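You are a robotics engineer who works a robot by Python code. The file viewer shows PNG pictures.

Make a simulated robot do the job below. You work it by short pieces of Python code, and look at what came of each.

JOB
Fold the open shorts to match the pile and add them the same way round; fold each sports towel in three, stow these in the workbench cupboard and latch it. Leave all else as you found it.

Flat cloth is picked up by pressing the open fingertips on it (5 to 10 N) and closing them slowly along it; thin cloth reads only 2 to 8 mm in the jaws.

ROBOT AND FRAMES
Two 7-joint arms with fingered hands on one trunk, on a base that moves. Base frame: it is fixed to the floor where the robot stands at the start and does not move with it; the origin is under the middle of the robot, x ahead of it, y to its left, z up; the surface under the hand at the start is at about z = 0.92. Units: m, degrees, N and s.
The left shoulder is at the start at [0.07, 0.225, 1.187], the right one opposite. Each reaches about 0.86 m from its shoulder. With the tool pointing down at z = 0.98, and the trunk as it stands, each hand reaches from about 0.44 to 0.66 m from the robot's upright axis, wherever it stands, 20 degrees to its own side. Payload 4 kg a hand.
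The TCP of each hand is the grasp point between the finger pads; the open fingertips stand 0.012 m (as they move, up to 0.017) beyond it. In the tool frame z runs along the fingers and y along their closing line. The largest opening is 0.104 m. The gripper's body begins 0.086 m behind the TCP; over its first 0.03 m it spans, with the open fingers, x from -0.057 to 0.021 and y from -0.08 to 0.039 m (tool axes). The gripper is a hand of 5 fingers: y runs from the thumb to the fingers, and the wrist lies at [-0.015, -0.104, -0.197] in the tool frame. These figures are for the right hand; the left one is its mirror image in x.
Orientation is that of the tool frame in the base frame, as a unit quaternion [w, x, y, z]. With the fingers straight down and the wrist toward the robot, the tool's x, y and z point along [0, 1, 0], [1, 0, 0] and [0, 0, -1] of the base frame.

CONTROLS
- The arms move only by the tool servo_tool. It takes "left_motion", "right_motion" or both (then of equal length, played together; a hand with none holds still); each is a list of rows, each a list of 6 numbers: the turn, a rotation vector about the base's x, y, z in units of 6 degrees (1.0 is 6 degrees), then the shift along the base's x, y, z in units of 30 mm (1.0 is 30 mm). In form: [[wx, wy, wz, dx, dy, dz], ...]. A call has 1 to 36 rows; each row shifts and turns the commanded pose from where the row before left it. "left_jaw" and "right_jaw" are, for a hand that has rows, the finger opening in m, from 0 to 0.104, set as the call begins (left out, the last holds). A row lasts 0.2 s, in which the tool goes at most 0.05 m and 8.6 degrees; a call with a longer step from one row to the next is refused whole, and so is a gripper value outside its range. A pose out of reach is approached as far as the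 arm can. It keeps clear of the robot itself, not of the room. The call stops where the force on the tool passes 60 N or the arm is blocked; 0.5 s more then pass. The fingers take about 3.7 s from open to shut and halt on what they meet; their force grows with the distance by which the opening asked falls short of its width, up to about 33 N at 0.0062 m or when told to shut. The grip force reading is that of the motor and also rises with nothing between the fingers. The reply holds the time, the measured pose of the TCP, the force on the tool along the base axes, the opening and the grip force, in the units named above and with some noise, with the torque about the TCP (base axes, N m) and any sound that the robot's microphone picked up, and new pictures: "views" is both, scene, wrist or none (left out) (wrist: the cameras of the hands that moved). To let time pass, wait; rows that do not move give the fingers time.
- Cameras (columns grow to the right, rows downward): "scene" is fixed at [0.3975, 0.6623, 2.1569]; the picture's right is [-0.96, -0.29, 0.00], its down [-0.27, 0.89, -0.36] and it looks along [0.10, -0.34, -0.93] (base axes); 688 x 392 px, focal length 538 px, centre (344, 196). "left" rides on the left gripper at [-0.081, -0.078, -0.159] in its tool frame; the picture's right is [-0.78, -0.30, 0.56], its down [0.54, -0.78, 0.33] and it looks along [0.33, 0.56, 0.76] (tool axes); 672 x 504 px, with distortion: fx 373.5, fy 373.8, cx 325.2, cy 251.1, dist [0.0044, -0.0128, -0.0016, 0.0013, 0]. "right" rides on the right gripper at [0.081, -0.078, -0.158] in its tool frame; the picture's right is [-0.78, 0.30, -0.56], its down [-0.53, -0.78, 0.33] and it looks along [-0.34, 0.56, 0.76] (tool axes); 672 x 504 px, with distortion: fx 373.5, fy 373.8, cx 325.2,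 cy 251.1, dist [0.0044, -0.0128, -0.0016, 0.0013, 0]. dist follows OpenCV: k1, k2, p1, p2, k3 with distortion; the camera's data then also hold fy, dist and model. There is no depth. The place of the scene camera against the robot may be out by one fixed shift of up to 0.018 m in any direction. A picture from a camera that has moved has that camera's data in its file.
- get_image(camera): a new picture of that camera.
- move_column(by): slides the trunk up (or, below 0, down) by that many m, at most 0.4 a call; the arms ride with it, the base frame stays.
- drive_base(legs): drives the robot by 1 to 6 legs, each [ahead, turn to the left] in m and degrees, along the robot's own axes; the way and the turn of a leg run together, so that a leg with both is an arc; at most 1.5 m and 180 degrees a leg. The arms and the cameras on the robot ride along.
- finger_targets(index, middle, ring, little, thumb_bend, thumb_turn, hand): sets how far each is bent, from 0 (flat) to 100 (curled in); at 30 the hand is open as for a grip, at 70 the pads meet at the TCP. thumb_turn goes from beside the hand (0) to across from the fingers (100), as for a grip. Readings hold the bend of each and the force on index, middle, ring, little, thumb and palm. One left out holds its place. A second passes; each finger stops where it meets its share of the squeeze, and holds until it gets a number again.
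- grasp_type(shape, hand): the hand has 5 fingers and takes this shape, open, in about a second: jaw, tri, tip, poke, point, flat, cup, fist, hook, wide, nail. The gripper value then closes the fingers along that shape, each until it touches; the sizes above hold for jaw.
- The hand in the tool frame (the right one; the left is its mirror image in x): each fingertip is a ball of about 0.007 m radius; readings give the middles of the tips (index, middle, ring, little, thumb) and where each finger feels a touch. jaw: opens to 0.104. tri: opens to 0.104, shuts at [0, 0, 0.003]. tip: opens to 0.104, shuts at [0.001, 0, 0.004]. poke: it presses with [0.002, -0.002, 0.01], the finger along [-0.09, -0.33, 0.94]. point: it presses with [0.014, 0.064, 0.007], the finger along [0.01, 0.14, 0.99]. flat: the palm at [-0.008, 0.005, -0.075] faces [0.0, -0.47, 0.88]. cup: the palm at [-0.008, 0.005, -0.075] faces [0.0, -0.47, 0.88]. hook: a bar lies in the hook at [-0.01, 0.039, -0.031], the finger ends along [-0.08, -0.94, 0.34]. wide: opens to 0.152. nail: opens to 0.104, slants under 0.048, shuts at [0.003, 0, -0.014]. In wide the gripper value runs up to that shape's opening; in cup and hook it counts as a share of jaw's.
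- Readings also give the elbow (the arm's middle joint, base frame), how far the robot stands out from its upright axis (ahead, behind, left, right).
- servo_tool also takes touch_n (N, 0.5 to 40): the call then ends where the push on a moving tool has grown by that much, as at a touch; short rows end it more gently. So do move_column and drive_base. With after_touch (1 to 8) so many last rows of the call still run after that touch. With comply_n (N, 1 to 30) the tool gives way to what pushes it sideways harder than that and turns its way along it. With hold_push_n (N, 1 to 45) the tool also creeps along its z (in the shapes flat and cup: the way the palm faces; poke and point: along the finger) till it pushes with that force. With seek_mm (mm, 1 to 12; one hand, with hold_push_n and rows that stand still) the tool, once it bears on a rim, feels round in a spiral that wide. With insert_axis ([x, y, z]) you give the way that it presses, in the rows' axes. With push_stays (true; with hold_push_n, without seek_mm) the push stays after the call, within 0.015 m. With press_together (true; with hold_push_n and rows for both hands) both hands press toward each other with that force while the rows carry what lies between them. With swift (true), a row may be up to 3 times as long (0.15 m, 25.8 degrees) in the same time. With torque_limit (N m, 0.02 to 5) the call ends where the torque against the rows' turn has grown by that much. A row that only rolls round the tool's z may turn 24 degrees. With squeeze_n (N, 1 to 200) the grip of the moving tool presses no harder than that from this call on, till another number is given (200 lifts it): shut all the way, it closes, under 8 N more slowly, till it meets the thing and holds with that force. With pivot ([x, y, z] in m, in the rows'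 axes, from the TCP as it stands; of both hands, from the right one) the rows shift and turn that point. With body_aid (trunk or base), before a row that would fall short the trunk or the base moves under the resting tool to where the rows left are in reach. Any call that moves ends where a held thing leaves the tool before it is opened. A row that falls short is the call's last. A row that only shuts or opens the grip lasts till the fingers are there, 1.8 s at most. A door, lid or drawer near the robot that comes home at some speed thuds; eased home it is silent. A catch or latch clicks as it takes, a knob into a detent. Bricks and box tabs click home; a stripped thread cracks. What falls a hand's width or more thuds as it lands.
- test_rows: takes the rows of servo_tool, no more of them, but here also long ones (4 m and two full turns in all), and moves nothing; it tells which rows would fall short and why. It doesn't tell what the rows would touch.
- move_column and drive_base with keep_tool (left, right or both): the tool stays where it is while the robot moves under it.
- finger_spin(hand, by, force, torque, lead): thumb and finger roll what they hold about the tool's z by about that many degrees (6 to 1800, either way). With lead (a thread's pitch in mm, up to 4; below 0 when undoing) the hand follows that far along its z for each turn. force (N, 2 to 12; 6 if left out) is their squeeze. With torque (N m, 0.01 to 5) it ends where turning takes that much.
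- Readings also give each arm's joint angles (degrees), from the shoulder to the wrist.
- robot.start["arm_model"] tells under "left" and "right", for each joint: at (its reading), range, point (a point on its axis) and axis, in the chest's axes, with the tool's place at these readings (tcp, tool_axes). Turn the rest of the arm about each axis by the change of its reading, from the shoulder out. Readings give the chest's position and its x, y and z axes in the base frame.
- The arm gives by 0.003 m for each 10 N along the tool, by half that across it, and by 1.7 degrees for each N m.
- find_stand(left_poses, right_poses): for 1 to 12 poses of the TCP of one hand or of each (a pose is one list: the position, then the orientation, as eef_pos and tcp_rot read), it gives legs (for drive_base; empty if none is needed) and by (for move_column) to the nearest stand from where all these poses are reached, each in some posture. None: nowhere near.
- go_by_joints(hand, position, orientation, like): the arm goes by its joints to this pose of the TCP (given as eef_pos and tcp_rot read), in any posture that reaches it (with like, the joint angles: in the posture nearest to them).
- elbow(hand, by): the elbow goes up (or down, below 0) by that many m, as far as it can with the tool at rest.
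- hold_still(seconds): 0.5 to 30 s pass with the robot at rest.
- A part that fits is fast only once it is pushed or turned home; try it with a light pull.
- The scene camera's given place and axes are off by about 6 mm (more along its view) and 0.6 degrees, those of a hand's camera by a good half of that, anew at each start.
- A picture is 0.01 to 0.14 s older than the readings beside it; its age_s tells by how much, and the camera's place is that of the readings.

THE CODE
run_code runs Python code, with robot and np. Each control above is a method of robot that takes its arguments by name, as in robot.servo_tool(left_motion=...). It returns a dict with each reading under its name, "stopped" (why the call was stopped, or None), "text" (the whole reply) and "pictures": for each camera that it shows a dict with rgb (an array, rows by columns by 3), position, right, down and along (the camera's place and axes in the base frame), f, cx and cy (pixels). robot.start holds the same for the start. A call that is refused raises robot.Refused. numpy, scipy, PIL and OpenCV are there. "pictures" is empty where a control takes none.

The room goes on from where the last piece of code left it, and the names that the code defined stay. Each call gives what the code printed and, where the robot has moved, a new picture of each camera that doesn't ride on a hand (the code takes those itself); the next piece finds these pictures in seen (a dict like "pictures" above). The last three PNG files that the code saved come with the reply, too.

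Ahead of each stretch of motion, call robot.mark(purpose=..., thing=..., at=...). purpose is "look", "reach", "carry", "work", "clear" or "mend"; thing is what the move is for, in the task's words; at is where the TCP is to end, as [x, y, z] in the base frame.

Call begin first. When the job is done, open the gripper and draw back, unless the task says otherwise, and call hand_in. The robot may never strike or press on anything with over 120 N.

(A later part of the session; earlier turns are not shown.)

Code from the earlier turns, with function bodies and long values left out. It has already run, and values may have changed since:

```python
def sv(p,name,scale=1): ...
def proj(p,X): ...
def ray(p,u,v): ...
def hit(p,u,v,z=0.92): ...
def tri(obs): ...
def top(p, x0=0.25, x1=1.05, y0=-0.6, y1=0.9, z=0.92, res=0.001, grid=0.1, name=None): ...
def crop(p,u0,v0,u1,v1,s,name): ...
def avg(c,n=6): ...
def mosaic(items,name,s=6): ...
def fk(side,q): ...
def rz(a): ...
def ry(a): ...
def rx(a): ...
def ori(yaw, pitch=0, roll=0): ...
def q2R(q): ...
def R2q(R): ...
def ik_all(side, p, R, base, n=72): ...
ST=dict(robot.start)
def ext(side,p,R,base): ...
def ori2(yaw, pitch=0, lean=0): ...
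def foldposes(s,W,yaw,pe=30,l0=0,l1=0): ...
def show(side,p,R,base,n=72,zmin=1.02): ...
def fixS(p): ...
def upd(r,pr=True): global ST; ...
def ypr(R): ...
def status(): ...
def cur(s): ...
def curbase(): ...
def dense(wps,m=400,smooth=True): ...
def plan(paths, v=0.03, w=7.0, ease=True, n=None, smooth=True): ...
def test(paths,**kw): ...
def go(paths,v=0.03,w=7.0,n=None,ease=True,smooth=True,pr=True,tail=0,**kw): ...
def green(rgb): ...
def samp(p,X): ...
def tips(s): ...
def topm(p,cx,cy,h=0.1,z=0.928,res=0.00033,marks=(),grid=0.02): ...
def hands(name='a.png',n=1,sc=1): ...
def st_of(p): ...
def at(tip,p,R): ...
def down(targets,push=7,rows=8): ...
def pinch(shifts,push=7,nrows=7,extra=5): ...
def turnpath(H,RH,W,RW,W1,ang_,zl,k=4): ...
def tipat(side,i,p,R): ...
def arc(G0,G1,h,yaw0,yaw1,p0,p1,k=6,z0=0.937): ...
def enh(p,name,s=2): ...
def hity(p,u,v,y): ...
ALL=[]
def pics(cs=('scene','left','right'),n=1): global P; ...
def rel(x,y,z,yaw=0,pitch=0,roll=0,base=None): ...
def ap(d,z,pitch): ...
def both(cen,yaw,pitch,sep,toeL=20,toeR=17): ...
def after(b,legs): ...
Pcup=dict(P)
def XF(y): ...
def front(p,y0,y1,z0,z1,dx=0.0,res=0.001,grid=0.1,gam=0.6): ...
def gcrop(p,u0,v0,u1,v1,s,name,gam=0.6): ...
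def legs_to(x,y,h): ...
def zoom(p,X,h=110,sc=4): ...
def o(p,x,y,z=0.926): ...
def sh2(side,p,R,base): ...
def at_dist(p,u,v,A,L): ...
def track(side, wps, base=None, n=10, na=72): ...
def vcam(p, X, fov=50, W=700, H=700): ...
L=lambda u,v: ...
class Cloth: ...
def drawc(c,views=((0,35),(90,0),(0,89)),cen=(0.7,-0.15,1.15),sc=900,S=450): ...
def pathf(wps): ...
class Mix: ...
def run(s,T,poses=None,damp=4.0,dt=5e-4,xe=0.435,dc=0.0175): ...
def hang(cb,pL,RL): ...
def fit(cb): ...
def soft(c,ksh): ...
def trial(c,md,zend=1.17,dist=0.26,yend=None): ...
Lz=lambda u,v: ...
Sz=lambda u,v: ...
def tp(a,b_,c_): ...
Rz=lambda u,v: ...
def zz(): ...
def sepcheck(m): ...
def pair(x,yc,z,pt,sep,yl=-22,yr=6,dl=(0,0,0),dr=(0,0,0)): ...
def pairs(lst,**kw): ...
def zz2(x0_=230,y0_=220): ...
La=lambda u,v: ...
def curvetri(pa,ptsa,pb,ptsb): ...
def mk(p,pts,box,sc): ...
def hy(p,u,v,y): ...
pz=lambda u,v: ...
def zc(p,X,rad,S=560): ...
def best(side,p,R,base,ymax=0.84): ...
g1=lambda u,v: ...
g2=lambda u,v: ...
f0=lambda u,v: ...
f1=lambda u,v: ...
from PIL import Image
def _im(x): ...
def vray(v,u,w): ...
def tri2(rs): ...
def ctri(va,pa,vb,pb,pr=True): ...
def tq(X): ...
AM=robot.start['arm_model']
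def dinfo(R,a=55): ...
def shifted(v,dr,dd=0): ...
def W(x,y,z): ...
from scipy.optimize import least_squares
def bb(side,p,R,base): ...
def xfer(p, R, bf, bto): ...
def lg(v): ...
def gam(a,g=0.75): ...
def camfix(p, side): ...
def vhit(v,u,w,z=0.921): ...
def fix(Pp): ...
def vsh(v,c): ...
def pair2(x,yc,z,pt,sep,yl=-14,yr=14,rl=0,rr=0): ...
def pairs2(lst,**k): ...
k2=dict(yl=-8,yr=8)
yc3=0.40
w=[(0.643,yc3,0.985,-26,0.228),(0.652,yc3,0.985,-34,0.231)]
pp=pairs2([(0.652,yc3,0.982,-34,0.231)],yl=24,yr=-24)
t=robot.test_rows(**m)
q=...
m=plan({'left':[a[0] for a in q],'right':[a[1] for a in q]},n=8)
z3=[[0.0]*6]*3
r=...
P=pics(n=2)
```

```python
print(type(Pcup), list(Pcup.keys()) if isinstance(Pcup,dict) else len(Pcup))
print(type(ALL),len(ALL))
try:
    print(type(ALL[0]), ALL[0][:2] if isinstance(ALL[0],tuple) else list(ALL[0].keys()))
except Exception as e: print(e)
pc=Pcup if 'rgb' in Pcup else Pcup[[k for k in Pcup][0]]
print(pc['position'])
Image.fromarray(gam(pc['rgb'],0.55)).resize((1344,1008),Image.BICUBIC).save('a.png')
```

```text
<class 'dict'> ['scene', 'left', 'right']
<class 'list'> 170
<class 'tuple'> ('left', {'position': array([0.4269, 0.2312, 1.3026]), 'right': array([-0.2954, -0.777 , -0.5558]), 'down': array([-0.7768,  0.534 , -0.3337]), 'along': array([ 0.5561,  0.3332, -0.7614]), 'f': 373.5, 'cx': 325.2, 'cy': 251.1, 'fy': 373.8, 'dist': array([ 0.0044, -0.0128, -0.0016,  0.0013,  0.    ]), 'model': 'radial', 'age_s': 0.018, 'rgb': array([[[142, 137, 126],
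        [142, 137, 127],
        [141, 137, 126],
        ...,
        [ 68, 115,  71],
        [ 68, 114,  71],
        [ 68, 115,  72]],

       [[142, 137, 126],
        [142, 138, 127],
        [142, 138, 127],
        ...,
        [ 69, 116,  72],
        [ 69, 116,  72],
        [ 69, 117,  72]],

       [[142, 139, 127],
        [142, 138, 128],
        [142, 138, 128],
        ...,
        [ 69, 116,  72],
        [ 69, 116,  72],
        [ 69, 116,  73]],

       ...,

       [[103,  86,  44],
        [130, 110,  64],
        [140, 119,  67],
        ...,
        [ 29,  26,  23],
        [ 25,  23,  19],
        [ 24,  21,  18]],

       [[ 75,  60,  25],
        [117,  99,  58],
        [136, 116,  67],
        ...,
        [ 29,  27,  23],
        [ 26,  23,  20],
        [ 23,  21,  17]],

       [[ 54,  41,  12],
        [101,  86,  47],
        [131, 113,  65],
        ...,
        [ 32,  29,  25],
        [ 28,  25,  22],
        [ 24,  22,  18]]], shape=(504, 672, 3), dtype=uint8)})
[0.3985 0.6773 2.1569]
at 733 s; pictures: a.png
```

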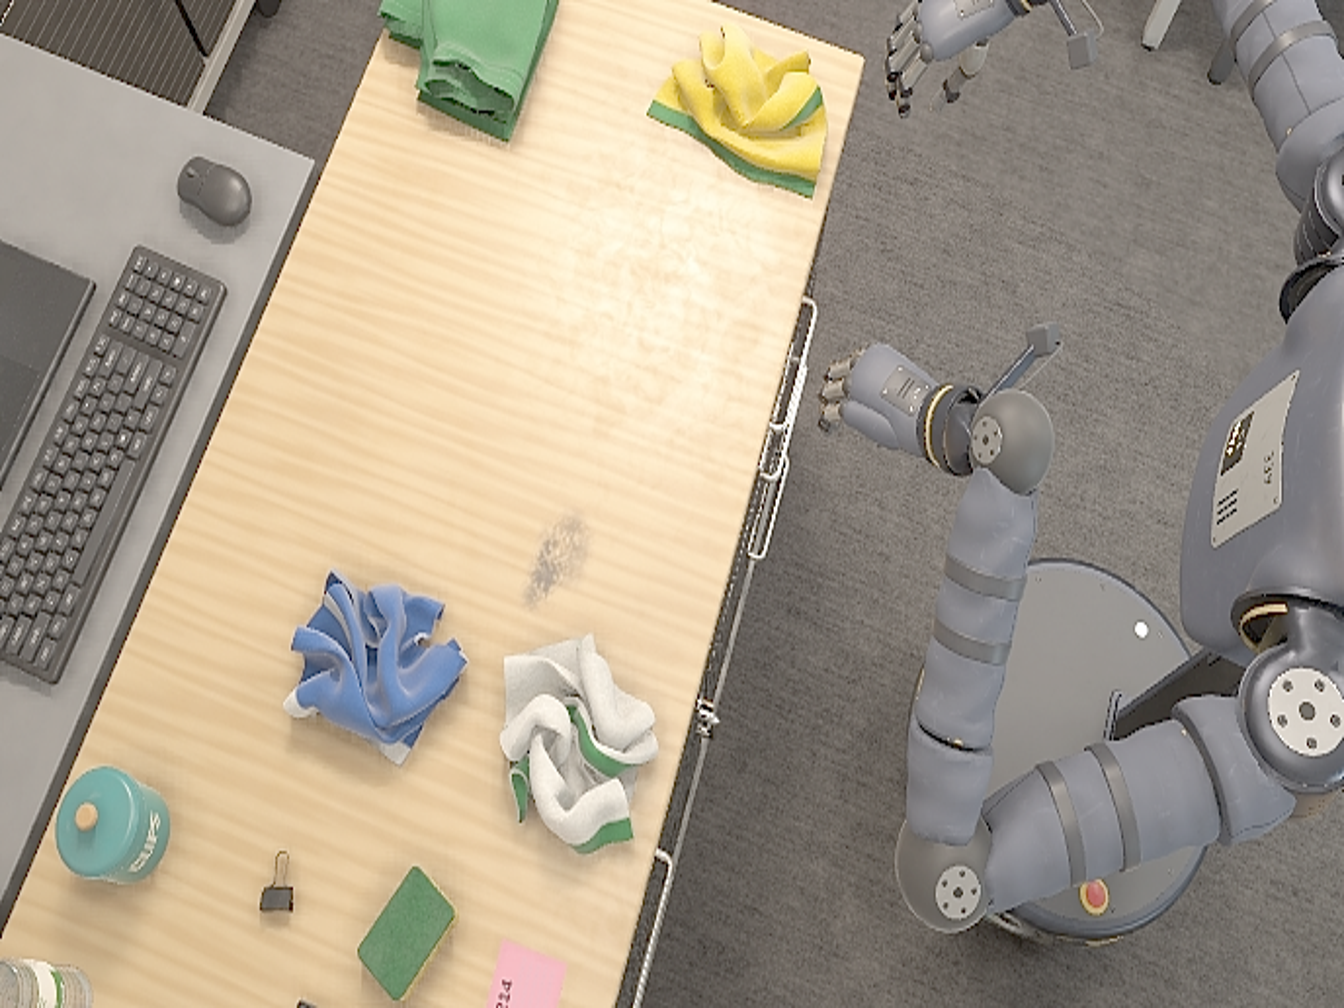

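```python
Xl=np.array([0.455,0.33,0.63])
cands=[]
for k,(c,p) in enumerate(ALL):
    if c=='scene': continue
    d=Xl-np.array(p['position'])
    if d@p['along']<0.1: continue
    u=proj(p,Xl)
    if 10<u[0]<662 and 10<u[1]<494 and p['position'][0]<0.42:
        cands.append((k,c,np.round(p['position'],2),np.round(u),round(float(np.linalg.norm(d)),2)))
for x in cands: print(x)
ims=[gam(zc(ALL[x[0]][1],Xl,0.12,330)['rgb'],0.5) for x in cands[:15]]
while len(ims)%5: ims.append(np.zeros_like(ims[0]))
Image.fromarray(np.vstack([np.hstack(ims[i:i+5]) for i in range(0,len(ims),5)])).save('a.png')
Image.fromarray(np.hstack([gam(Pcup[c]['rgb'],0.5) for c in ('left','right')])).save('b.png')
```

```text
(37, 'left', array([0.2 , 0.13, 1.26]), array([403., 461.]), 0.71)
(119, 'left', array([0.32, 0.14, 1.53]), array([499., 477.]), 0.93)
(147, 'left', array([0.32, 0.48, 1.53]), array([653., 383.]), 0.92)
(148, 'right', array([0.33, 0.32, 1.55]), array([221., 493.]), 0.93)
at 733 s; pictures: a.png, b.png
```

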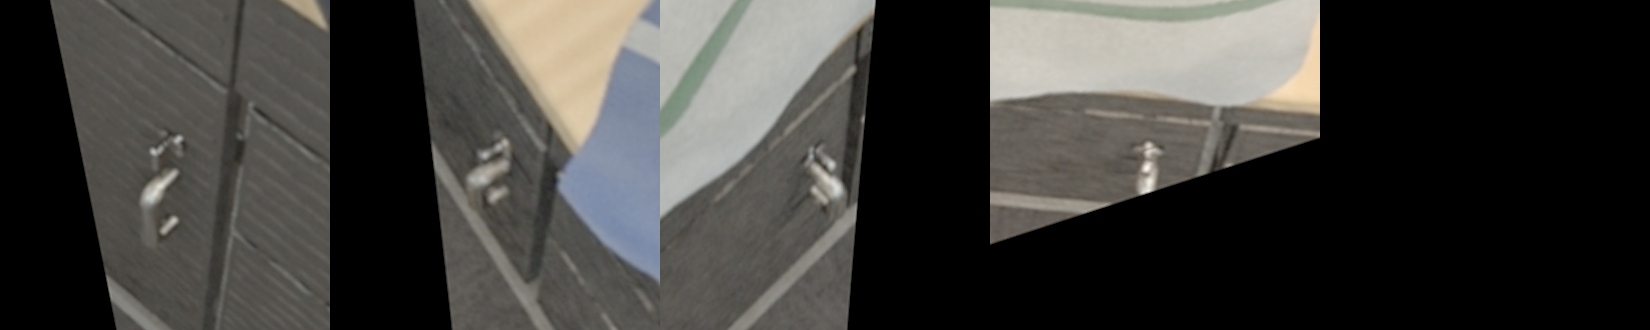

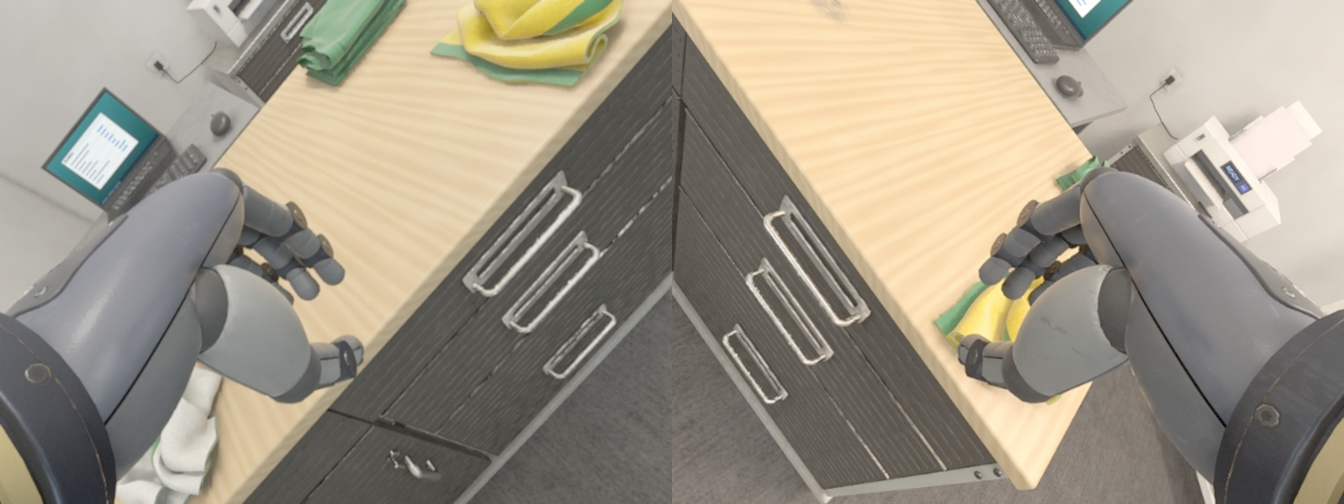

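```python
print(AM['left']['range'],ST['trunk travel left (down, up)'])
from scipy.spatial.transform import Rotation as Rot
nD=np.array([np.cos(np.radians(-2.25)),np.sin(np.radians(-2.25)),0])
def RK(a):  # a: turn clockwise as seen from the robot, 0 = thumb to the right
    return Rot.from_rotvec(nD*np.radians(a)).as_matrix()@ori(87.75,0,-90)
print(RK(90).round(2))
K=np.array([0.447,0.33,0.66])
for base in [(-0.03,0.11,22,0.9),(-0.03,0.11,10,0.9),(-0.03,0.11,0,0.9),(-0.08,0.11,10,0.9),(-0.08,0.11,0,0.85),(-0.12,0.14,5,0.85),(-0.12,0.14,5,0.95)]:
    print(base,[(a,sh2('left',K,RK(a),base)) for a in (-90,-45,0,45,90,135,180)])
base=(-0.08,0.11,10,0.9)
for a in (-90,0,90,180): show('left',K,RK(a),base,zmin=0.3)
```

```text
[[-66.0, 170.0], [-23.0, 147.0], [-147.0, 147.0], [2.0, 144.0], [-164.0, 164.0], [-115.0, 115.0], [-172.0, 172.0]] [-0.777, 0.163]
[[ 0.04  0.    1.  ]
 [ 1.    0.   -0.04]
 [-0.    1.   -0.  ]]
(-0.03, 0.11, 22, 0.9) [(-90, 'm 4 e0.33'), (-45, 'none e0.36'), (0, 'none e0.41'), (45, 'none e0.45'), (90, 'none e0.46'), (135, 'none e0.44'), (180, 'none e0.39')]
(-0.03, 0.11, 10, 0.9) [(-90, 'none e0.28'), (-45, 'none e0.32'), (0, 'none e0.37'), (45, 'none e0.41'), (90, 'none e0.43'), (135, 'none e0.40'), (180, 'none e0.35')]
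(-0.03, 0.11, 0, 0.9) [(-90, 'none e0.25'), (-45, 'none e0.28'), (0, 'none e0.34'), (45, 'none e0.39'), (90, 'none e0.40'), (135, 'none e0.38'), (180, 'none e0.33')]
(-0.08, 0.11, 10, 0.9) [(-90, 'none e0.33'), (-45, 'none e0.36'), (0, 'none e0.41'), (45, 'none e0.45'), (90, 'none e0.46'), (135, 'none e0.44'), (180, 'none e0.39')]
(-0.08, 0.11, 0, 0.85) [(-90, 'none e0.27'), (-45, 'none e0.30'), (0, 'none e0.34'), (45, 'none e0.38'), (90, 'none e0.39'), (135, 'none e0.38'), (180, 'none e0.33')]
(-0.12, 0.14, 5, 0.85) [(-90, 'none e0.33'), (-45, 'none e0.36'), (0, 'none e0.40'), (45, 'none e0.43'), (90, 'none e0.44'), (135, 'none e0.41'), (180, 'none e0.38')]
(-0.12, 0.14, 5, 0.95) [(-90, 'm 0 e0.37'), (-45, 'none e0.41'), (0, 'none e0.46'), (45, 'none e0.50'), (90, 'none e0.51'), (135, 'none e0.48'), (180, 'none e0.43')]
left [0.447 0.33  0.66 ] ext 0.329 m 19 [  15.   21.  -30.  125.    5.  -78. -152.] elb [0.03 0.47 0.6 ]
left [0.447 0.33  0.66 ] ext 0.406 m 35 [  9.  14. -45. 109. 111.  74. -16.] elb [0.   0.42 0.58]
left [0.447 0.33  0.66 ] ext 0.406 m 15 [ -4.  -6. -25. 109. -82. -49. 157.] elb [-0.05  0.3   0.57]
left [0.447 0.33  0.66 ] ext 0.457 m 48 [  6.  26. -39.  96.  52.  48. -34.] elb [-0.03  0.49  0.6 ]
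left [0.447 0.33  0.66 ] ext 0.457 m 39 [ 32.  40. -77.  96. -99. -73. 133.] elb [0.06 0.56 0.68]
left [0.447 0.33  0.66 ] ext 0.391 m 32 [  0.  12.  -1. 112. -99.  48.  30.] elb [-0.04  0.41  0.58]
left [0.447 0.33  0.66 ] ext 0.391 m 32 [  32.   57.  -62.  112. -117.  -10.   82.] elb [0.01 0.63 0.74]
at 733 s; pictures: none, as the robot has not moved
```

```python
s_=ik_all('left',K,RK(0),(-0.08,0.11,10,0.9)); print(len(s_),s_[0])
def bestb(side,p,R,base,f=lambda q,e:True):
    S_=[x for x in ik_all(side,np.array(p),R,base) if f(x[1],x[2])]
    if not S_: return None
    return max(S_,key=lambda x:x[0])
for base in [(-0.03,0.11,22,0.9),(-0.08,0.11,10,0.9),(-0.08,0.11,20,1.0),(-0.08,0.11,10,0.8),(-0.12,0.14,0,0.9),(-0.12,0.14,25,0.9),(-0.03,0.11,35,0.9),(-0.03,0.11,35,1.05),(-0.12,0.14,10,1.05)]:
    o_=[]
    for a in (-90,-70,-45,0,45,90):
        x=bestb('left',K,RK(a),base,lambda q,e:q[5]>0 and q[4]>0)
        o_.append((a,None if x is None else (int(x[0]),int(x[1][4]))))
    print(base,o_)
```

```text
42 (np.float64(9.756608379567922), array([ -7.19693965, -13.24339162, -19.27173694, 108.66582472,
       -86.77476413, -41.06279602, 155.91101399]), array([-0.05688997,  0.25925604,  0.58044201]), array([0.24585331, 0.23342252, 0.645     ]))
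(-0.03, 0.11, 22, 0.9) [(-90, None), (-70, (6, 157)), (-45, (23, 140)), (0, (35, 114)), (45, (42, 88)), (90, (47, 52))]
(-0.08, 0.11, 10, 0.9) [(-90, None), (-70, (5, 158)), (-45, (23, 140)), (0, (35, 111)), (45, (44, 84)), (90, (47, 51))]
(-0.08, 0.11, 20, 1.0) [(-90, None), (-70, (6, 157)), (-45, (26, 137)), (0, (34, 116)), (45, (35, 84)), (90, (42, 61))]
(-0.08, 0.11, 10, 0.8) [(-90, None), (-70, (6, 156)), (-45, (16, 143)), (0, (23, 115)), (45, (29, 86)), (90, (31, 21))]
(-0.12, 0.14, 0, 0.9) [(-90, None), (-70, (8, 155)), (-45, (24, 137)), (0, (36, 110)), (45, (44, 85)), (90, (47, 54))]
(-0.12, 0.14, 25, 0.9) [(-90, None), (-70, (6, 157)), (-45, (18, 145)), (0, (27, 131)), (45, (30, 107)), (90, (38, 82))]
(-0.03, 0.11, 35, 0.9) [(-90, None), (-70, (3, 159)), (-45, (19, 144)), (0, (30, 124)), (45, (35, 98)), (90, (42, 75))]
(-0.03, 0.11, 35, 1.05) [(-90, None), (-70, (6, 157)), (-45, (27, 136)), (0, (26, 118)), (45, (23, 86)), (90, (26, 58))]
(-0.12, 0.14, 10, 1.05) [(-90, None), (-70, (12, 151)), (-45, (30, 133)), (0, (33, 113)), (45, (30, 82)), (90, (36, 55))]
at 733 s; pictures: none, as the robot has not moved
```

```python
b=curbase()
def Wb(b,x,y,z):
    c_,s_=np.cos(np.radians(b[2])),np.sin(np.radians(b[2])); return np.array([b[0]+c_*x-s_*y,b[1]+s_*x+c_*y,z])
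Lr=[(Wb(b,0.53,0.13,1.06),ori(-12,38)),(Wb(b,0.41,0.075,1.02),ori(-24,78))]
Rr_=[(Wb(b,0.52,-0.13,1.06),ori(5,32)),(Wb(b,0.37,-0.15,1.0),ori(12,65))]
m=plan({'left':Lr,'right':Rr_},v=0.035,w=7.5); t=robot.test_rows(**m); print(len(m['left_motion']),t['text'][:300])
track('left',Lr,b,n=4); track('right',Rr_,b,n=4)
bt=(-0.04,0.11,22,b[3])
def lg(v): return [[-0.03,v[0]],[v[1],0],[0.0,v[2]]]
sol=least_squares(lambda v:(np.array(after(b,lg(v)))[:3]-bt[:3])*[1,1,0.01],[80,-0.25,-58]).x
legs=[[float(round(a,3)),float(round(t_,1))] for a,t_ in lg(sol)]; print(legs,after(b,legs))
print(Wb(bt,0.41,0.075,0.67),Wb(bt,0.37,-0.15,0.65))
```

```text
13 every row is in reach
left fingertips at the last pose, as now bent (base frame): [[0.432, 0.433, 1.043], [0.439, 0.449, 1.043], [0.442, 0.465, 1.044], [0.438, 0.484, 1.049], [0.424, 0.444, 0.994]]
right fingertips at the last pose, as now bent (base frame): [[0.398, 0.227, 1.021], [0.402, 0.211, 1.
   (array([0.6 , 0.52, 1.06]), 26, [49, 43, -53, 118, 22, -73, 55], array([0.28, 0.81, 1.12]))
   (array([0.55, 0.5 , 1.06]), 12, [30, 48, -51, 132, -9, -61, 64], array([0.21, 0.83, 1.09]))
   (array([0.49, 0.47, 1.05]), 11, [9, 49, -53, 133, -58, -46, 90], array([0.13, 0.83, 1.06]))
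   (array([0.43, 0.44, 1.02]), 25, [9, 47, -71, 119, -107, -59, 125], array([0.13, 0.82, 1.05]))
   (array([0.6 , 0.25, 1.06]), 28, [48, 32, -51, 116, 16, -86, 55], array([ 0.31, -0.02,  1.1 ]))
   (array([0.54, 0.24, 1.06]), 10, [30, 41, -49, 134, -6, -77, 59], array([ 0.23, -0.06,  1.06]))
   (array([0.47, 0.23, 1.04]), 4, [13, 53, -59, 140, -45, -64, 82], array([ 0.14, -0.11,  1.08]))
   (array([0.39, 0.22, 1.  ]), 14, [1, 58, -73, 130, -93, -69, 112], array([ 0.1 , -0.13,  1.09]))
[[-0.03, 81.8], [-0.243, 0.0], [0.0, -59.8]] (np.float64(-0.0398571196532935), np.float64(0.11006833301337846), 22.0, 1.2822)
[0.31204989 0.33312749 0.67      ] [0.35924902 0.10952686 0.65      ]
at 733 s; pictures: scene
```

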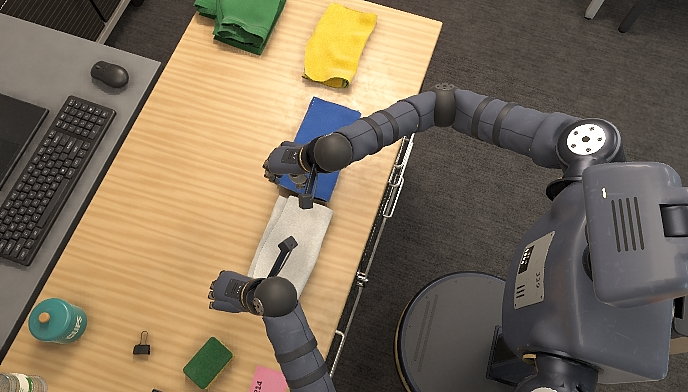

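```python
Rr_=[(Wb(b,0.51,-0.13,1.04),ori(5,30)),(Wb(b,0.355,-0.15,0.985),ori(12,62))]
robot.mark(purpose='reach',thing='cupboard latch',at=[0.447,0.33,0.66])
r=go({'left':Lr,'right':Rr_},v=0.035,w=7.5,left_jaw=0.03)
assert r['stopped'] is None
print(ST['stands out'])
e=np.array(ST['left_elbow']); print('elbow radius',np.hypot(e[0]-b[0],e[1]-b[1]))
assert np.hypot(e[0]-b[0],e[1]-b[1])<0.485
r=robot.drive_base(legs=legs); upd(r)
hands('a.png')
```

```text
t 736.4 stopped: None base [0.0156, 0.3686, 0.0] chest z 1.2832
  left [0.4257, 0.4428, 1.0203] z=[ 0.89 -0.4  -0.21] y=[ 0.19 -0.09  0.98] F [0.5, -1.0, -4.2] open 0.0284 gf 0.0 ff [0.0, 0.0, 0.0, 0.0, 0.0, 0.0] q [3, 45, -64, 119, -111, -55, 127] elb [0.109, 0.817, 1.039]
  right [0.3698, 0.2185, 0.9853] z=[ 0.86  0.18 -0.47] y=[0.46 0.1  0.88] F [2.2, -0.6, 1.0] open 0.036 gf 0.2 ff [0.0, 0.1, 0.1, 0.0, 0.0, 0.1] q [-1, 59, -75, 131, -94, -71, 112] elb [0.093, -0.127, 1.096]
[0.44, 0.27, 0.52, 0.56]
elbow radius 0.45802414783502404
t 744.5 stopped: None base [-0.0334, 0.1078, 23.6] chest z 1.2832
  left [0.3119, 0.3374, 1.0199] z=[ 0.98 -0.01 -0.21] y=[ 0.21 -0.    0.98] F [-2.8, 0.0, -4.6] open 0.0284 gf 0.1 ff [0.0, 0.0, 0.1, 0.0, 0.1, 0.1] q [3, 45, -64, 119, -111, -55, 127] elb [-0.127, 0.554, 1.039]
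  right [0.3501, 0.1094, 0.9851] z=[ 0.72  0.51 -0.47] y=[0.38 0.28 0.88] F [1.7, -0.1, 0.0] open 0.036 gf 0.0 ff [0.1, 0.0, 0.1, 0.1, 0.0, 0.0] q [-1, 59, -75, 131, -94, -71, 112] elb [0.233, -0.318, 1.096]
at 744 s; pictures: scene, a.png
```

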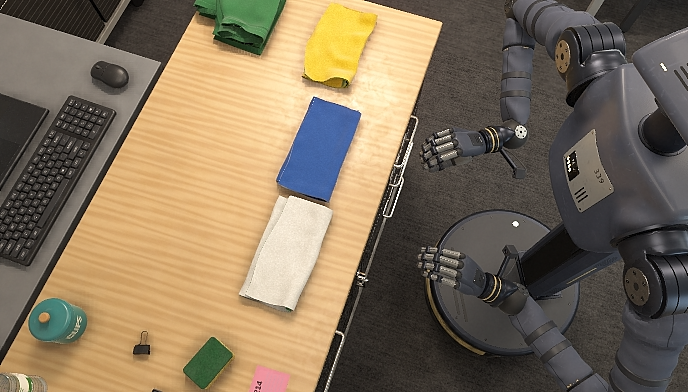

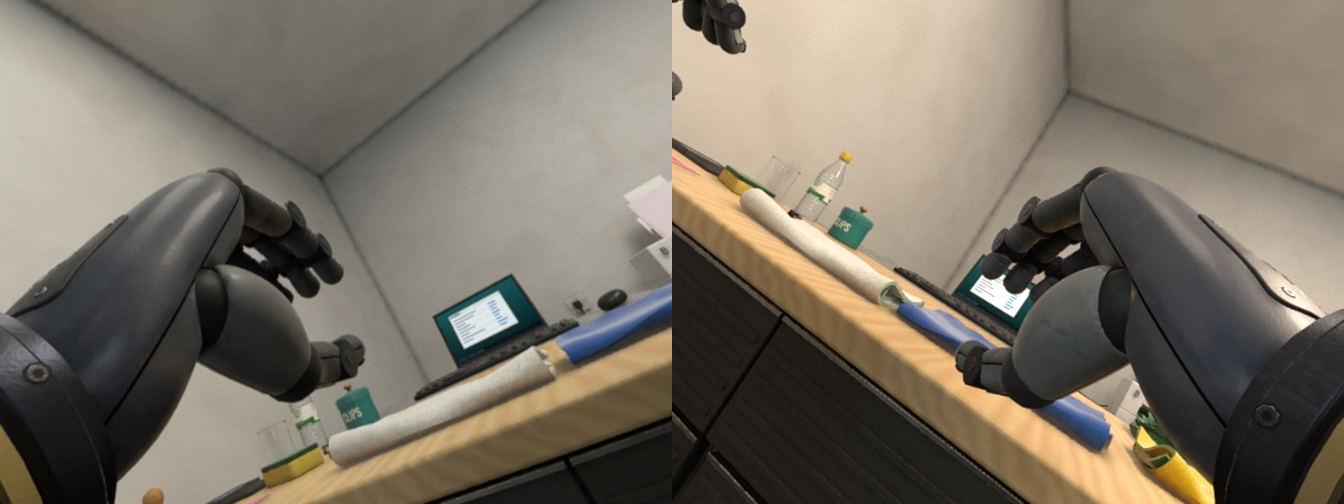

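```python
r=robot.move_column(by=-0.345); upd(r)
P=pics(n=4); Q=fix(P)
Image.fromarray(np.hstack([gam(P[c]['rgb'],0.55) for c in ('left','right')])).save('a.png')
vs=[zc(Q[c],np.array([0.455,0.33,0.63]),0.09,700) for c in ('left','right')]
Image.fromarray(np.hstack([gam(v['rgb'],0.55) for v in vs])).save('b.png')
print(Q['left']['position'],Q['right']['position'])
```

```text
t 749.1 stopped: None base [-0.0334, 0.1078, 23.7] chest z 0.9384
  left [0.3114, 0.3373, 0.6756] z=[ 0.98 -0.01 -0.21] y=[ 0.21 -0.    0.98] F [-2.4, 0.2, -3.2] open 0.0284 gf 0.1 ff [0.1, 0.1, 0.1, 0.0, 0.0, 0.1] q [3, 45, -65, 119, -111, -55, 126] elb [-0.128, 0.554, 0.694]
  right [0.3504, 0.1095, 0.6411] z=[ 0.72  0.51 -0.47] y=[0.38 0.28 0.88] F [1.8, 0.6, 0.9] open 0.036 gf 0.1 ff [0.0, 0.1, 0.0, 0.0, 0.0, 0.1] q [-1, 59, -75, 131, -94, -71, 112] elb [0.234, -0.318, 0.751]
[0.13757287 0.26282886 0.62859438] [0.16055557 0.06865718 0.64192529]
at 749 s; pictures: scene, a.png, b.png
```

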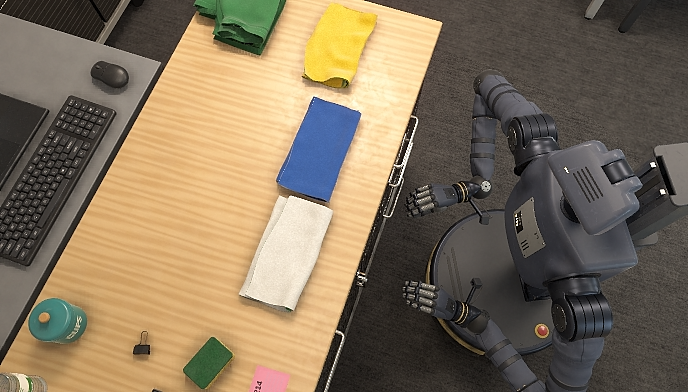

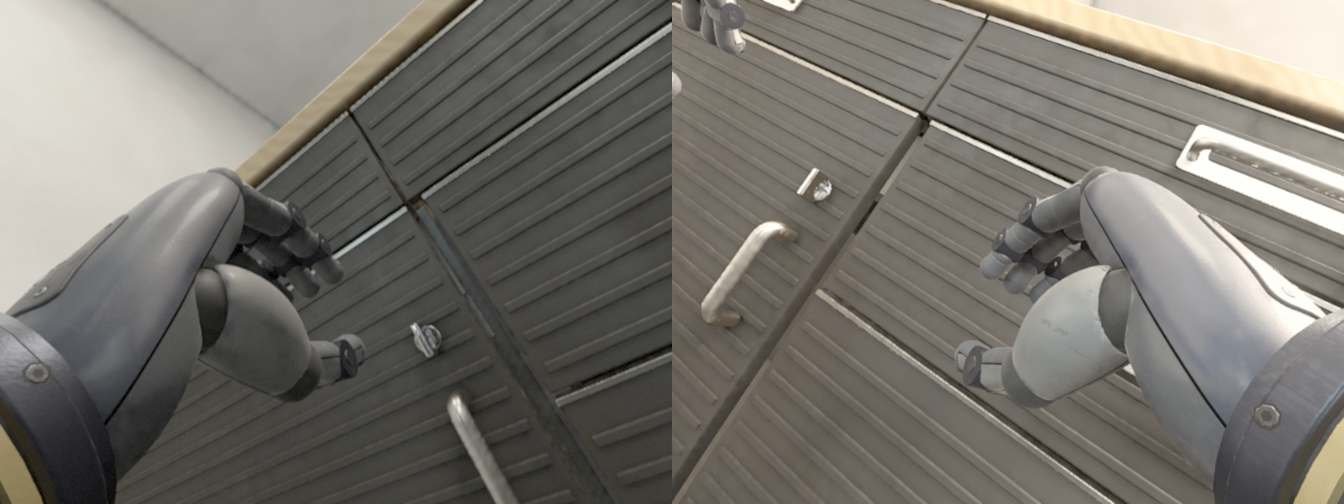

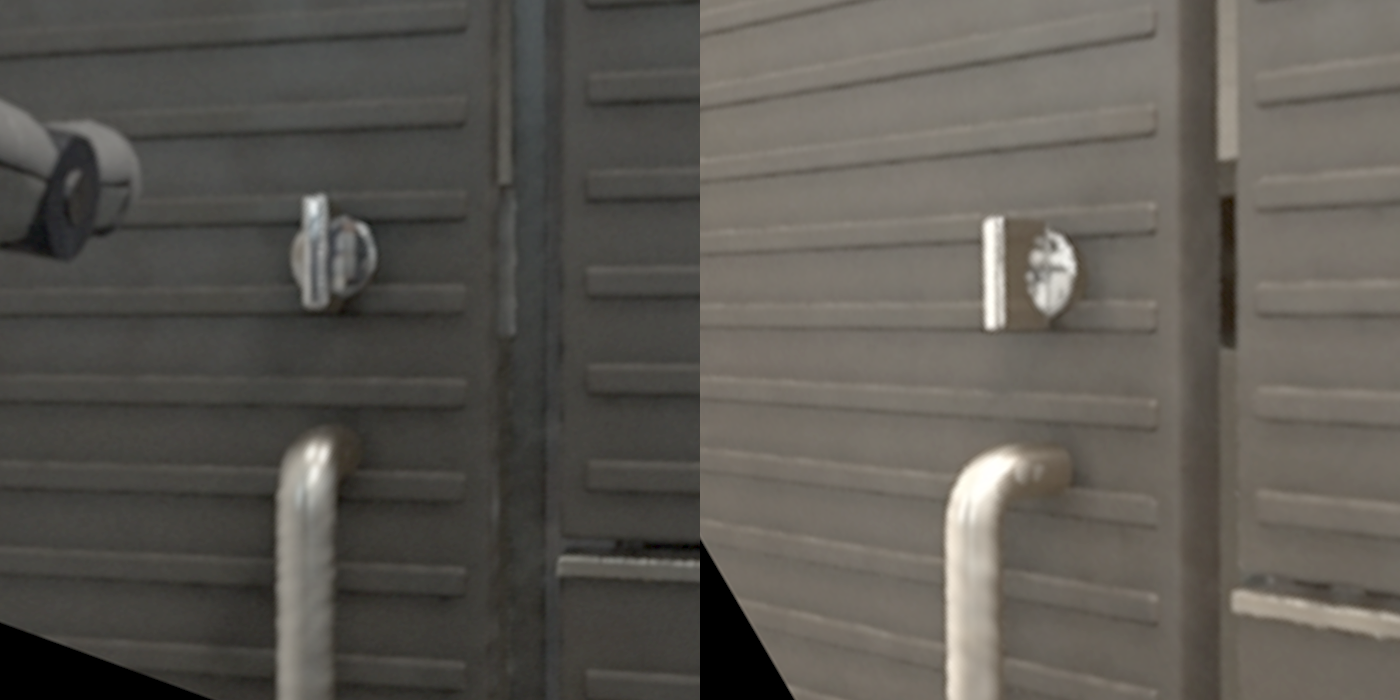

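```python
for nm,a_,b_ in [('wing top',(315,196),(294,217)),('wing bottom',(315,307),(294,329)),('rosette',(335,257),(353,272)),('handle bar',(306,520),(274,530)),('handle foot',(335,452),(358,468)),('rib end',(466,205),(455,217)),('rib end2',(465,485),(456,515))]:
    print(nm,tri2([vray(vs[0],*a_),vray(vs[1],*b_)]))
def pray(p,u,v):
    x=ray(p,u,v)
    if isinstance(x,tuple): return np.array(x[0]),np.array(x[1])/np.linalg.norm(x[1])
    return np.array(p['position']),np.array(x)/np.linalg.norm(x)
print('door top corner',tri2([pray(Q['left'],410,206),pray(Q['right'],920-672,116)]))
f_=front(Q['right'],0.2,0.7,0.35,0.85,dx=0.012,res=0.0006,grid=0.05,gam=0.55)
Image.fromarray(np.asarray(f_)).save('a.png')
```

```text
wing top (array([0.43924792, 0.33524281, 0.66572067]), [0.0020832930200146943, 0.002083293020014508])
wing bottom (array([0.43925172, 0.33521024, 0.63802157]), [0.0024969149498018407, 0.002496914949802078])
rosette (array([0.46167825, 0.33523239, 0.65235712]), [0.0021633295370845286, 0.0021633295370844835])
handle bar (array([0.43328091, 0.33612315, 0.58712914]), [0.0017755615971647364, 0.0017755615971647893])
handle foot (array([0.46476038, 0.33594112, 0.60066597]), [0.0022916173925893093, 0.0022916173925894147])
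rib end (array([0.46035808, 0.30053198, 0.66521521]), [0.001982614194325581, 0.001982614194325582])
rib end2 (array([0.46174322, 0.30087132, 0.59232925]), [0.0029101598300580018, 0.0029101598300580018])
door top corner (array([0.45713968, 0.28985891, 0.76024829]), [0.0011219325011920973, 0.00112193250119208])
at 749 s; pictures: a.png
```

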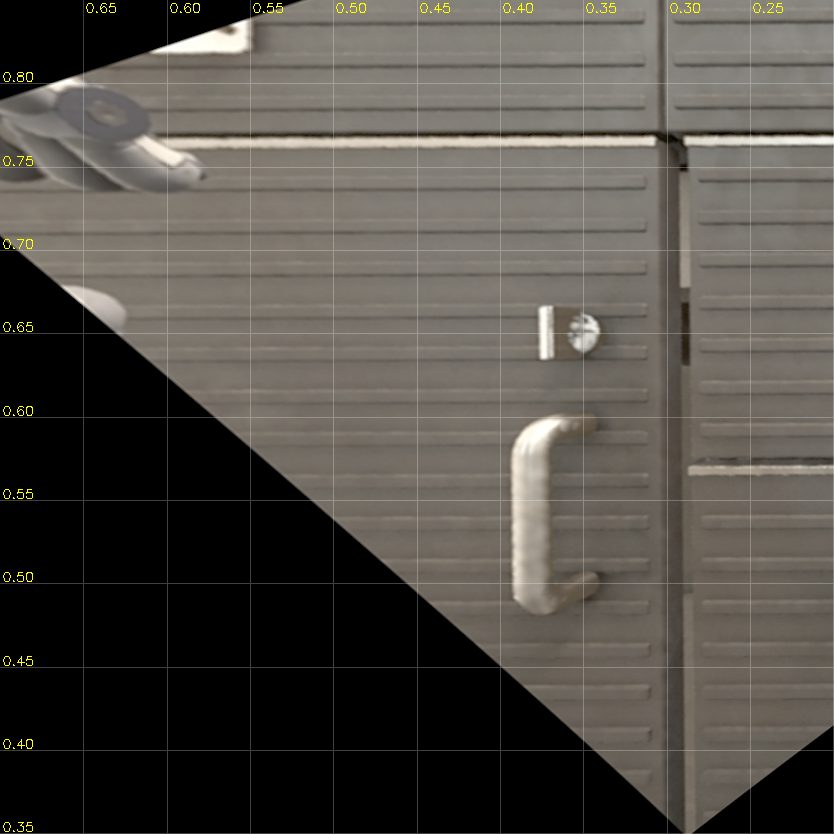

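```python
K=np.array([0.443,0.3353,0.652])
b=curbase()
Lk=[(K-0.10*nD+[0,0,0.012],RK(45)),(K-0.055*nD,RK(0)),(K,RK(0))]
m=plan({'left':Lk+[(K,RK(45)),(K,RK(92))]},v=0.02,w=7.5); t=robot.test_rows(**m); print(len(m['left_motion']),t['text'][:700])
for a in (0,45,90,135,180): 
    x=bestb('left',K,RK(a),b,lambda q,e:q[5]<0); print(a,None if x is None else (round(x[0]),x[1].round(),x[2].round(2)))
```

```text
30 every row is in reach
left fingertips at the last pose, as now bent (base frame): [[0.448, 0.328, 0.673], [0.448, 0.345, 0.674], [0.445, 0.361, 0.675], [0.434, 0.378, 0.678], [0.447, 0.336, 0.629]]
0 (9, array([  52.,   17., -106.,  101.,  -38., -106., -163.]), array([0.14, 0.51, 0.74]))
45 (11, array([ 25.,  20., -77.,  89., -90., -79., 161.]), array([0.03, 0.48, 0.65]))
90 (33, array([  44.,   28., -102.,   86.,  -97.,  -82.,  139.]), array([0.07, 0.55, 0.72]))
135 (48, array([  47.,   38.,  -96.,   92., -116.,  -56.,  116.]), array([0.04, 0.59, 0.75]))
180 (40, array([  50.,   46.,  -90.,  104., -121.,  -20.,   86.]), array([0.02, 0.62, 0.78]))
at 749 s; pictures: scene
```

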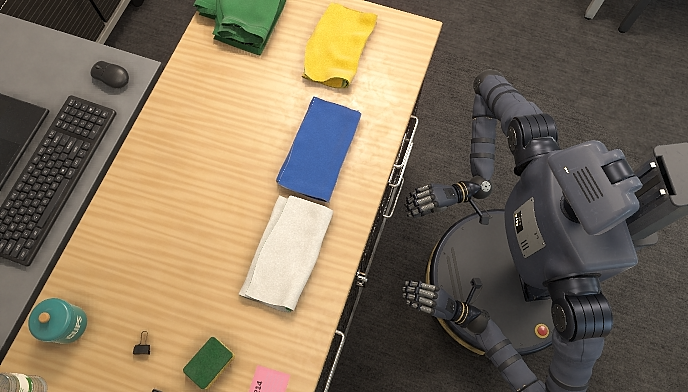

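```python
Lk=[(K-0.10*nD+[0,0,0.012],RK(135)),(K-0.05*nD,RK(180))]
for ex in ([(K,RK(180)),(K,RK(135)),(K,RK(88))],[(K,RK(180)),(K,RK(225)),(K,RK(272))]):
    m=plan({'left':Lk+ex},v=0.02,w=8.3); t=robot.test_rows(**m); print(len(m['left_motion']),t['text'][:330]); print()
robot.mark(purpose='reach',thing='cupboard latch',at=list(K))
r=go({'left':Lk},v=0.02,w=7.5,tail=1)
P=pics(n=3); Q2=fix(P)
v2=[zc(Q2[c],np.array([0.445,0.335,0.652]),0.06,600) for c in ('left','right')]
Image.fromarray(np.hstack([gam(v['rgb'],0.55) for v in v2])).save('b.png')
```

```text
27 every row is in reach
left fingertips at the last pose, as now bent (base frame): [[0.448, 0.33, 0.673], [0.448, 0.347, 0.674], [0.445, 0.363, 0.673], [0.434, 0.379, 0.675], [0.447, 0.334, 0.629]]

27 every row is in reach
left fingertips at the last pose, as now bent (base frame): [[0.448, 0.342, 0.629], [0.448, 0.325, 0.628], [0.443, 0.309, 0.627], [0.43, 0.293, 0.625], [0.447, 0.334, 0.673]]

t 753.2 stopped: None base [-0.0334, 0.1078, 23.7] chest z 0.9381
  left [0.3935, 0.3369, 0.6513] z=[ 1.   -0.04  0.  ] y=[-0.04 -1.   -0.  ] F [-1.9, -0.4, -4.8] open 0.0284 gf 0.1 ff [0.0, 0.1, 0.0, 0.0, 0.0, 0.0] q [33, 51, -74, 112, -141, -15, 98] elb [-0.044, 0.618, 0.7561]
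  right [0.3503, 0.1096, 0.6402] z=[ 0.72  0.51 -0.47] y=[0.39 0.28 0.88] F [1.6, 0.7, 0.8] open 0.036 gf 0.1 ff [0.1, 0.0, 0.0, 0.1, 0.0, 0.1] q [-1, 59, -75, 131, -94, -71, 112] elb [0.233, -0.318, 0.751]
at 753 s; pictures: scene, b.png
```

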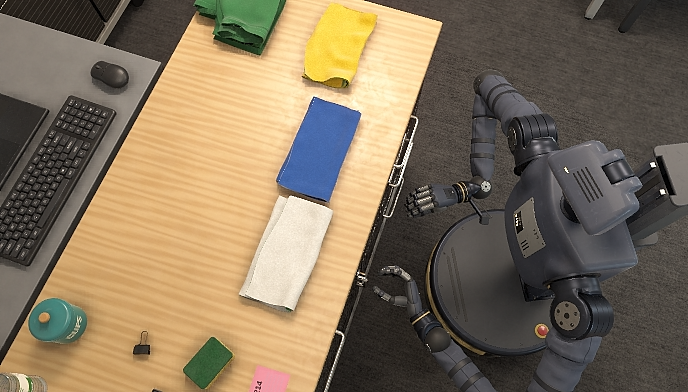

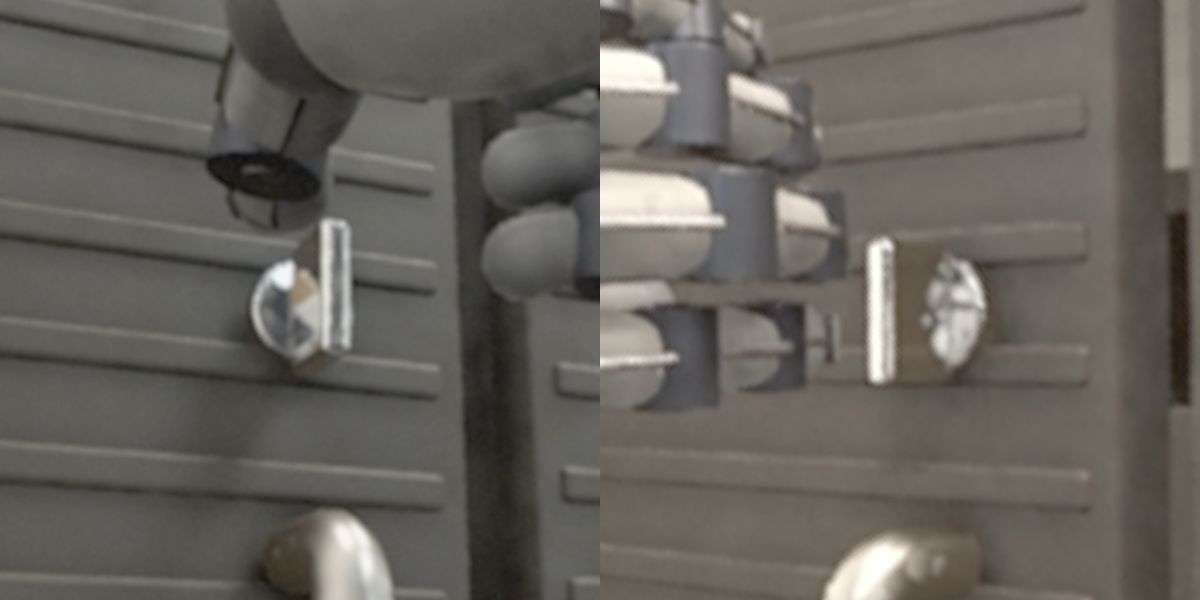

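```python
for a_,b_,c_ in [((315,196),(294,217),(336,221)),((315,307),(294,329),(337,351))]:
    print(tri2([vray(vs[0],*a_),vray(vs[1],*b_),vray(v2[0],*c_)]),tri2([vray(vs[0],*a_),vray(v2[0],*c_)]))
print(tri2([vray(vs[0],335,257),vray(v2[0],290,310)]))
print(ST.get('left_ft_torque'),ST.get('left_mean force'))
```

```text
(array([0.43488958, 0.33260785, 0.66537357]), [0.0025217273042729433, 0.0024477580011727828, 0.000849440526638407]) (array([0.43243649, 0.3332565 , 0.6658194 ]), [0.0012182459856063916, 0.0012182459856062663])
(array([0.43485143, 0.33262357, 0.63824563]), [0.002700941142211676, 0.002988963238497986, 0.0009434343547305898]) (array([0.43235463, 0.3333486 , 0.6392015 ]), [0.0011221768236990297, 0.0011221768236990778])
(array([0.45394979, 0.33348493, 0.65340874]), [0.0005384220436176259, 0.0005384220436175167])
[-0.47, -0.77, 0.23] [-2.19, -1.37, 2.46]
at 753 s; pictures: none, as the robot has not moved
```

```python
K=np.array([0.4395,0.3337,0.6522])
r=go({'left':[(K,RK(180))]},v=0.008,tail=1,touch_n=7)
P=pics(n=3); Q2=fix(P)
v2=[zc(Q2[c],K,0.045,600) for c in ('left','right')]
Image.fromarray(np.hstack([gam(v['rgb'],0.55) for v in v2])).save('b.png')
```

```text
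t 755.6 stopped: None base [-0.0334, 0.1078, 23.7] chest z 0.9381
  left [0.44, 0.3335, 0.6518] z=[ 1.   -0.03  0.  ] y=[-0.03 -1.    0.  ] F [-3.8, -1.7, -5.7] open 0.0284 gf 0.0 ff [0.1, 0.1, 0.0, 0.0, 0.0, 0.0] q [40, 45, -77, 105, -140, -14, 100] elb [-0.003, 0.61, 0.7519]
  right [0.3503, 0.1096, 0.6402] z=[ 0.72  0.51 -0.47] y=[0.39 0.28 0.88] F [1.7, 0.7, 0.9] open 0.036 gf 0.1 ff [0.1, 0.0, 0.0, 0.1, 0.0, 0.0] q [-1, 59, -75, 131, -94, -71, 112] elb [0.233, -0.318, 0.751]
at 756 s; pictures: scene, b.png
```

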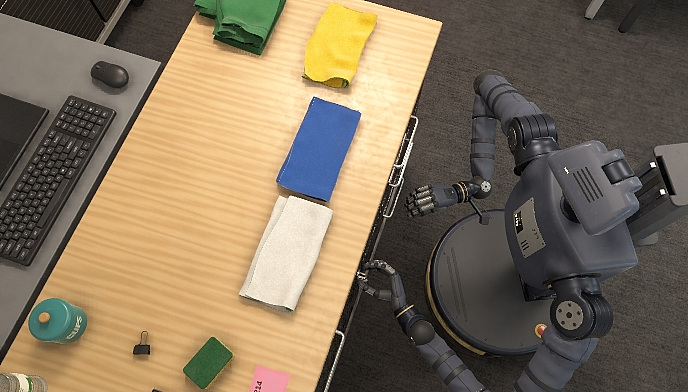

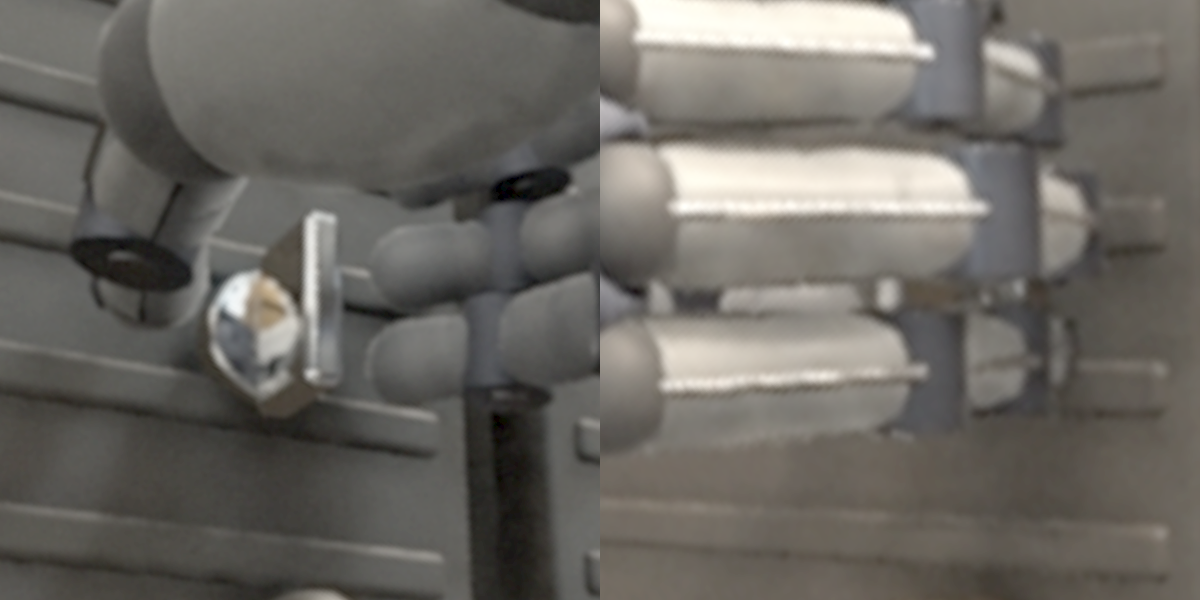

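```python
import inspect
print(status() if callable(status) else status)
```

```text
t 755.6 stopped: None base [-0.0334, 0.1078, 23.7] chest z 0.9381
  left [0.44, 0.3335, 0.6518] z=[ 1.   -0.03  0.  ] y=[-0.03 -1.    0.  ] F [-3.8, -1.7, -5.7] open 0.0284 gf 0.0 ff [0.1, 0.1, 0.0, 0.0, 0.0, 0.0] q [40, 45, -77, 105, -140, -14, 100] elb [-0.003, 0.61, 0.7519]
  right [0.3503, 0.1096, 0.6402] z=[ 0.72  0.51 -0.47] y=[0.39 0.28 0.88] F [1.7, 0.7, 0.9] open 0.036 gf 0.1 ff [0.1, 0.0, 0.0, 0.1, 0.0, 0.0] q [-1, 59, -75, 131, -94, -71, 112] elb [0.233, -0.318, 0.751]
None
at 756 s; pictures: none, as the robot has not moved
```

```python
hands('a.png',2)
Image.fromarray(P['scene']['rgb']).resize((1376,784),Image.BICUBIC).save('s.png')
Q=fix(P)
print(tips('left') if callable(tips) else '')
V=zc(Q['right'],K,0.08); V2=zc(Q['left'],K,0.08)
Image.fromarray(np.hstack([gam(V['rgb'],0.7),gam(V2['rgb'],0.7)])).save('z.png')
print(ST.keys())
```

```text
[[0.4431 0.3114 0.6457]
 [0.4435 0.3106 0.6634]
 [0.4386 0.3105 0.6784]
 [0.4266 0.3083 0.695 ]
 [0.4442 0.355  0.6517]]
dict_keys(['stopped', 'text', 'time', 'left_eef_pos', 'left_tcp_rot', 'left_contact_force', 'left_ft_torque', 'left_opening', 'left_finger_force', 'left_shape', 'left_bend', 'left_finger forces', 'left_fingertips', 'left_joint angles', 'left_elbow', 'right_eef_pos', 'right_tcp_rot', 'right_contact_force', 'right_ft_torque', 'right_opening', 'right_finger_force', 'right_shape', 'right_bend', 'right_finger forces', 'right_fingertips', 'right_joint angles', 'right_elbow', 'trunk travel left (down, up)', 'robot x, y, heading', 'stands out', 'chest position', 'chest axes', 'pictures', 'arm_model', "left joints allow a turn about the tool's z of", "right joints allow a turn about the tool's z of", 'left_mean force', 'right_mean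 force', 'right_still pressing with', 'cut short', 'left_touch', 'right_touch'])
at 756 s; pictures: a.png, s.png, z.png
```

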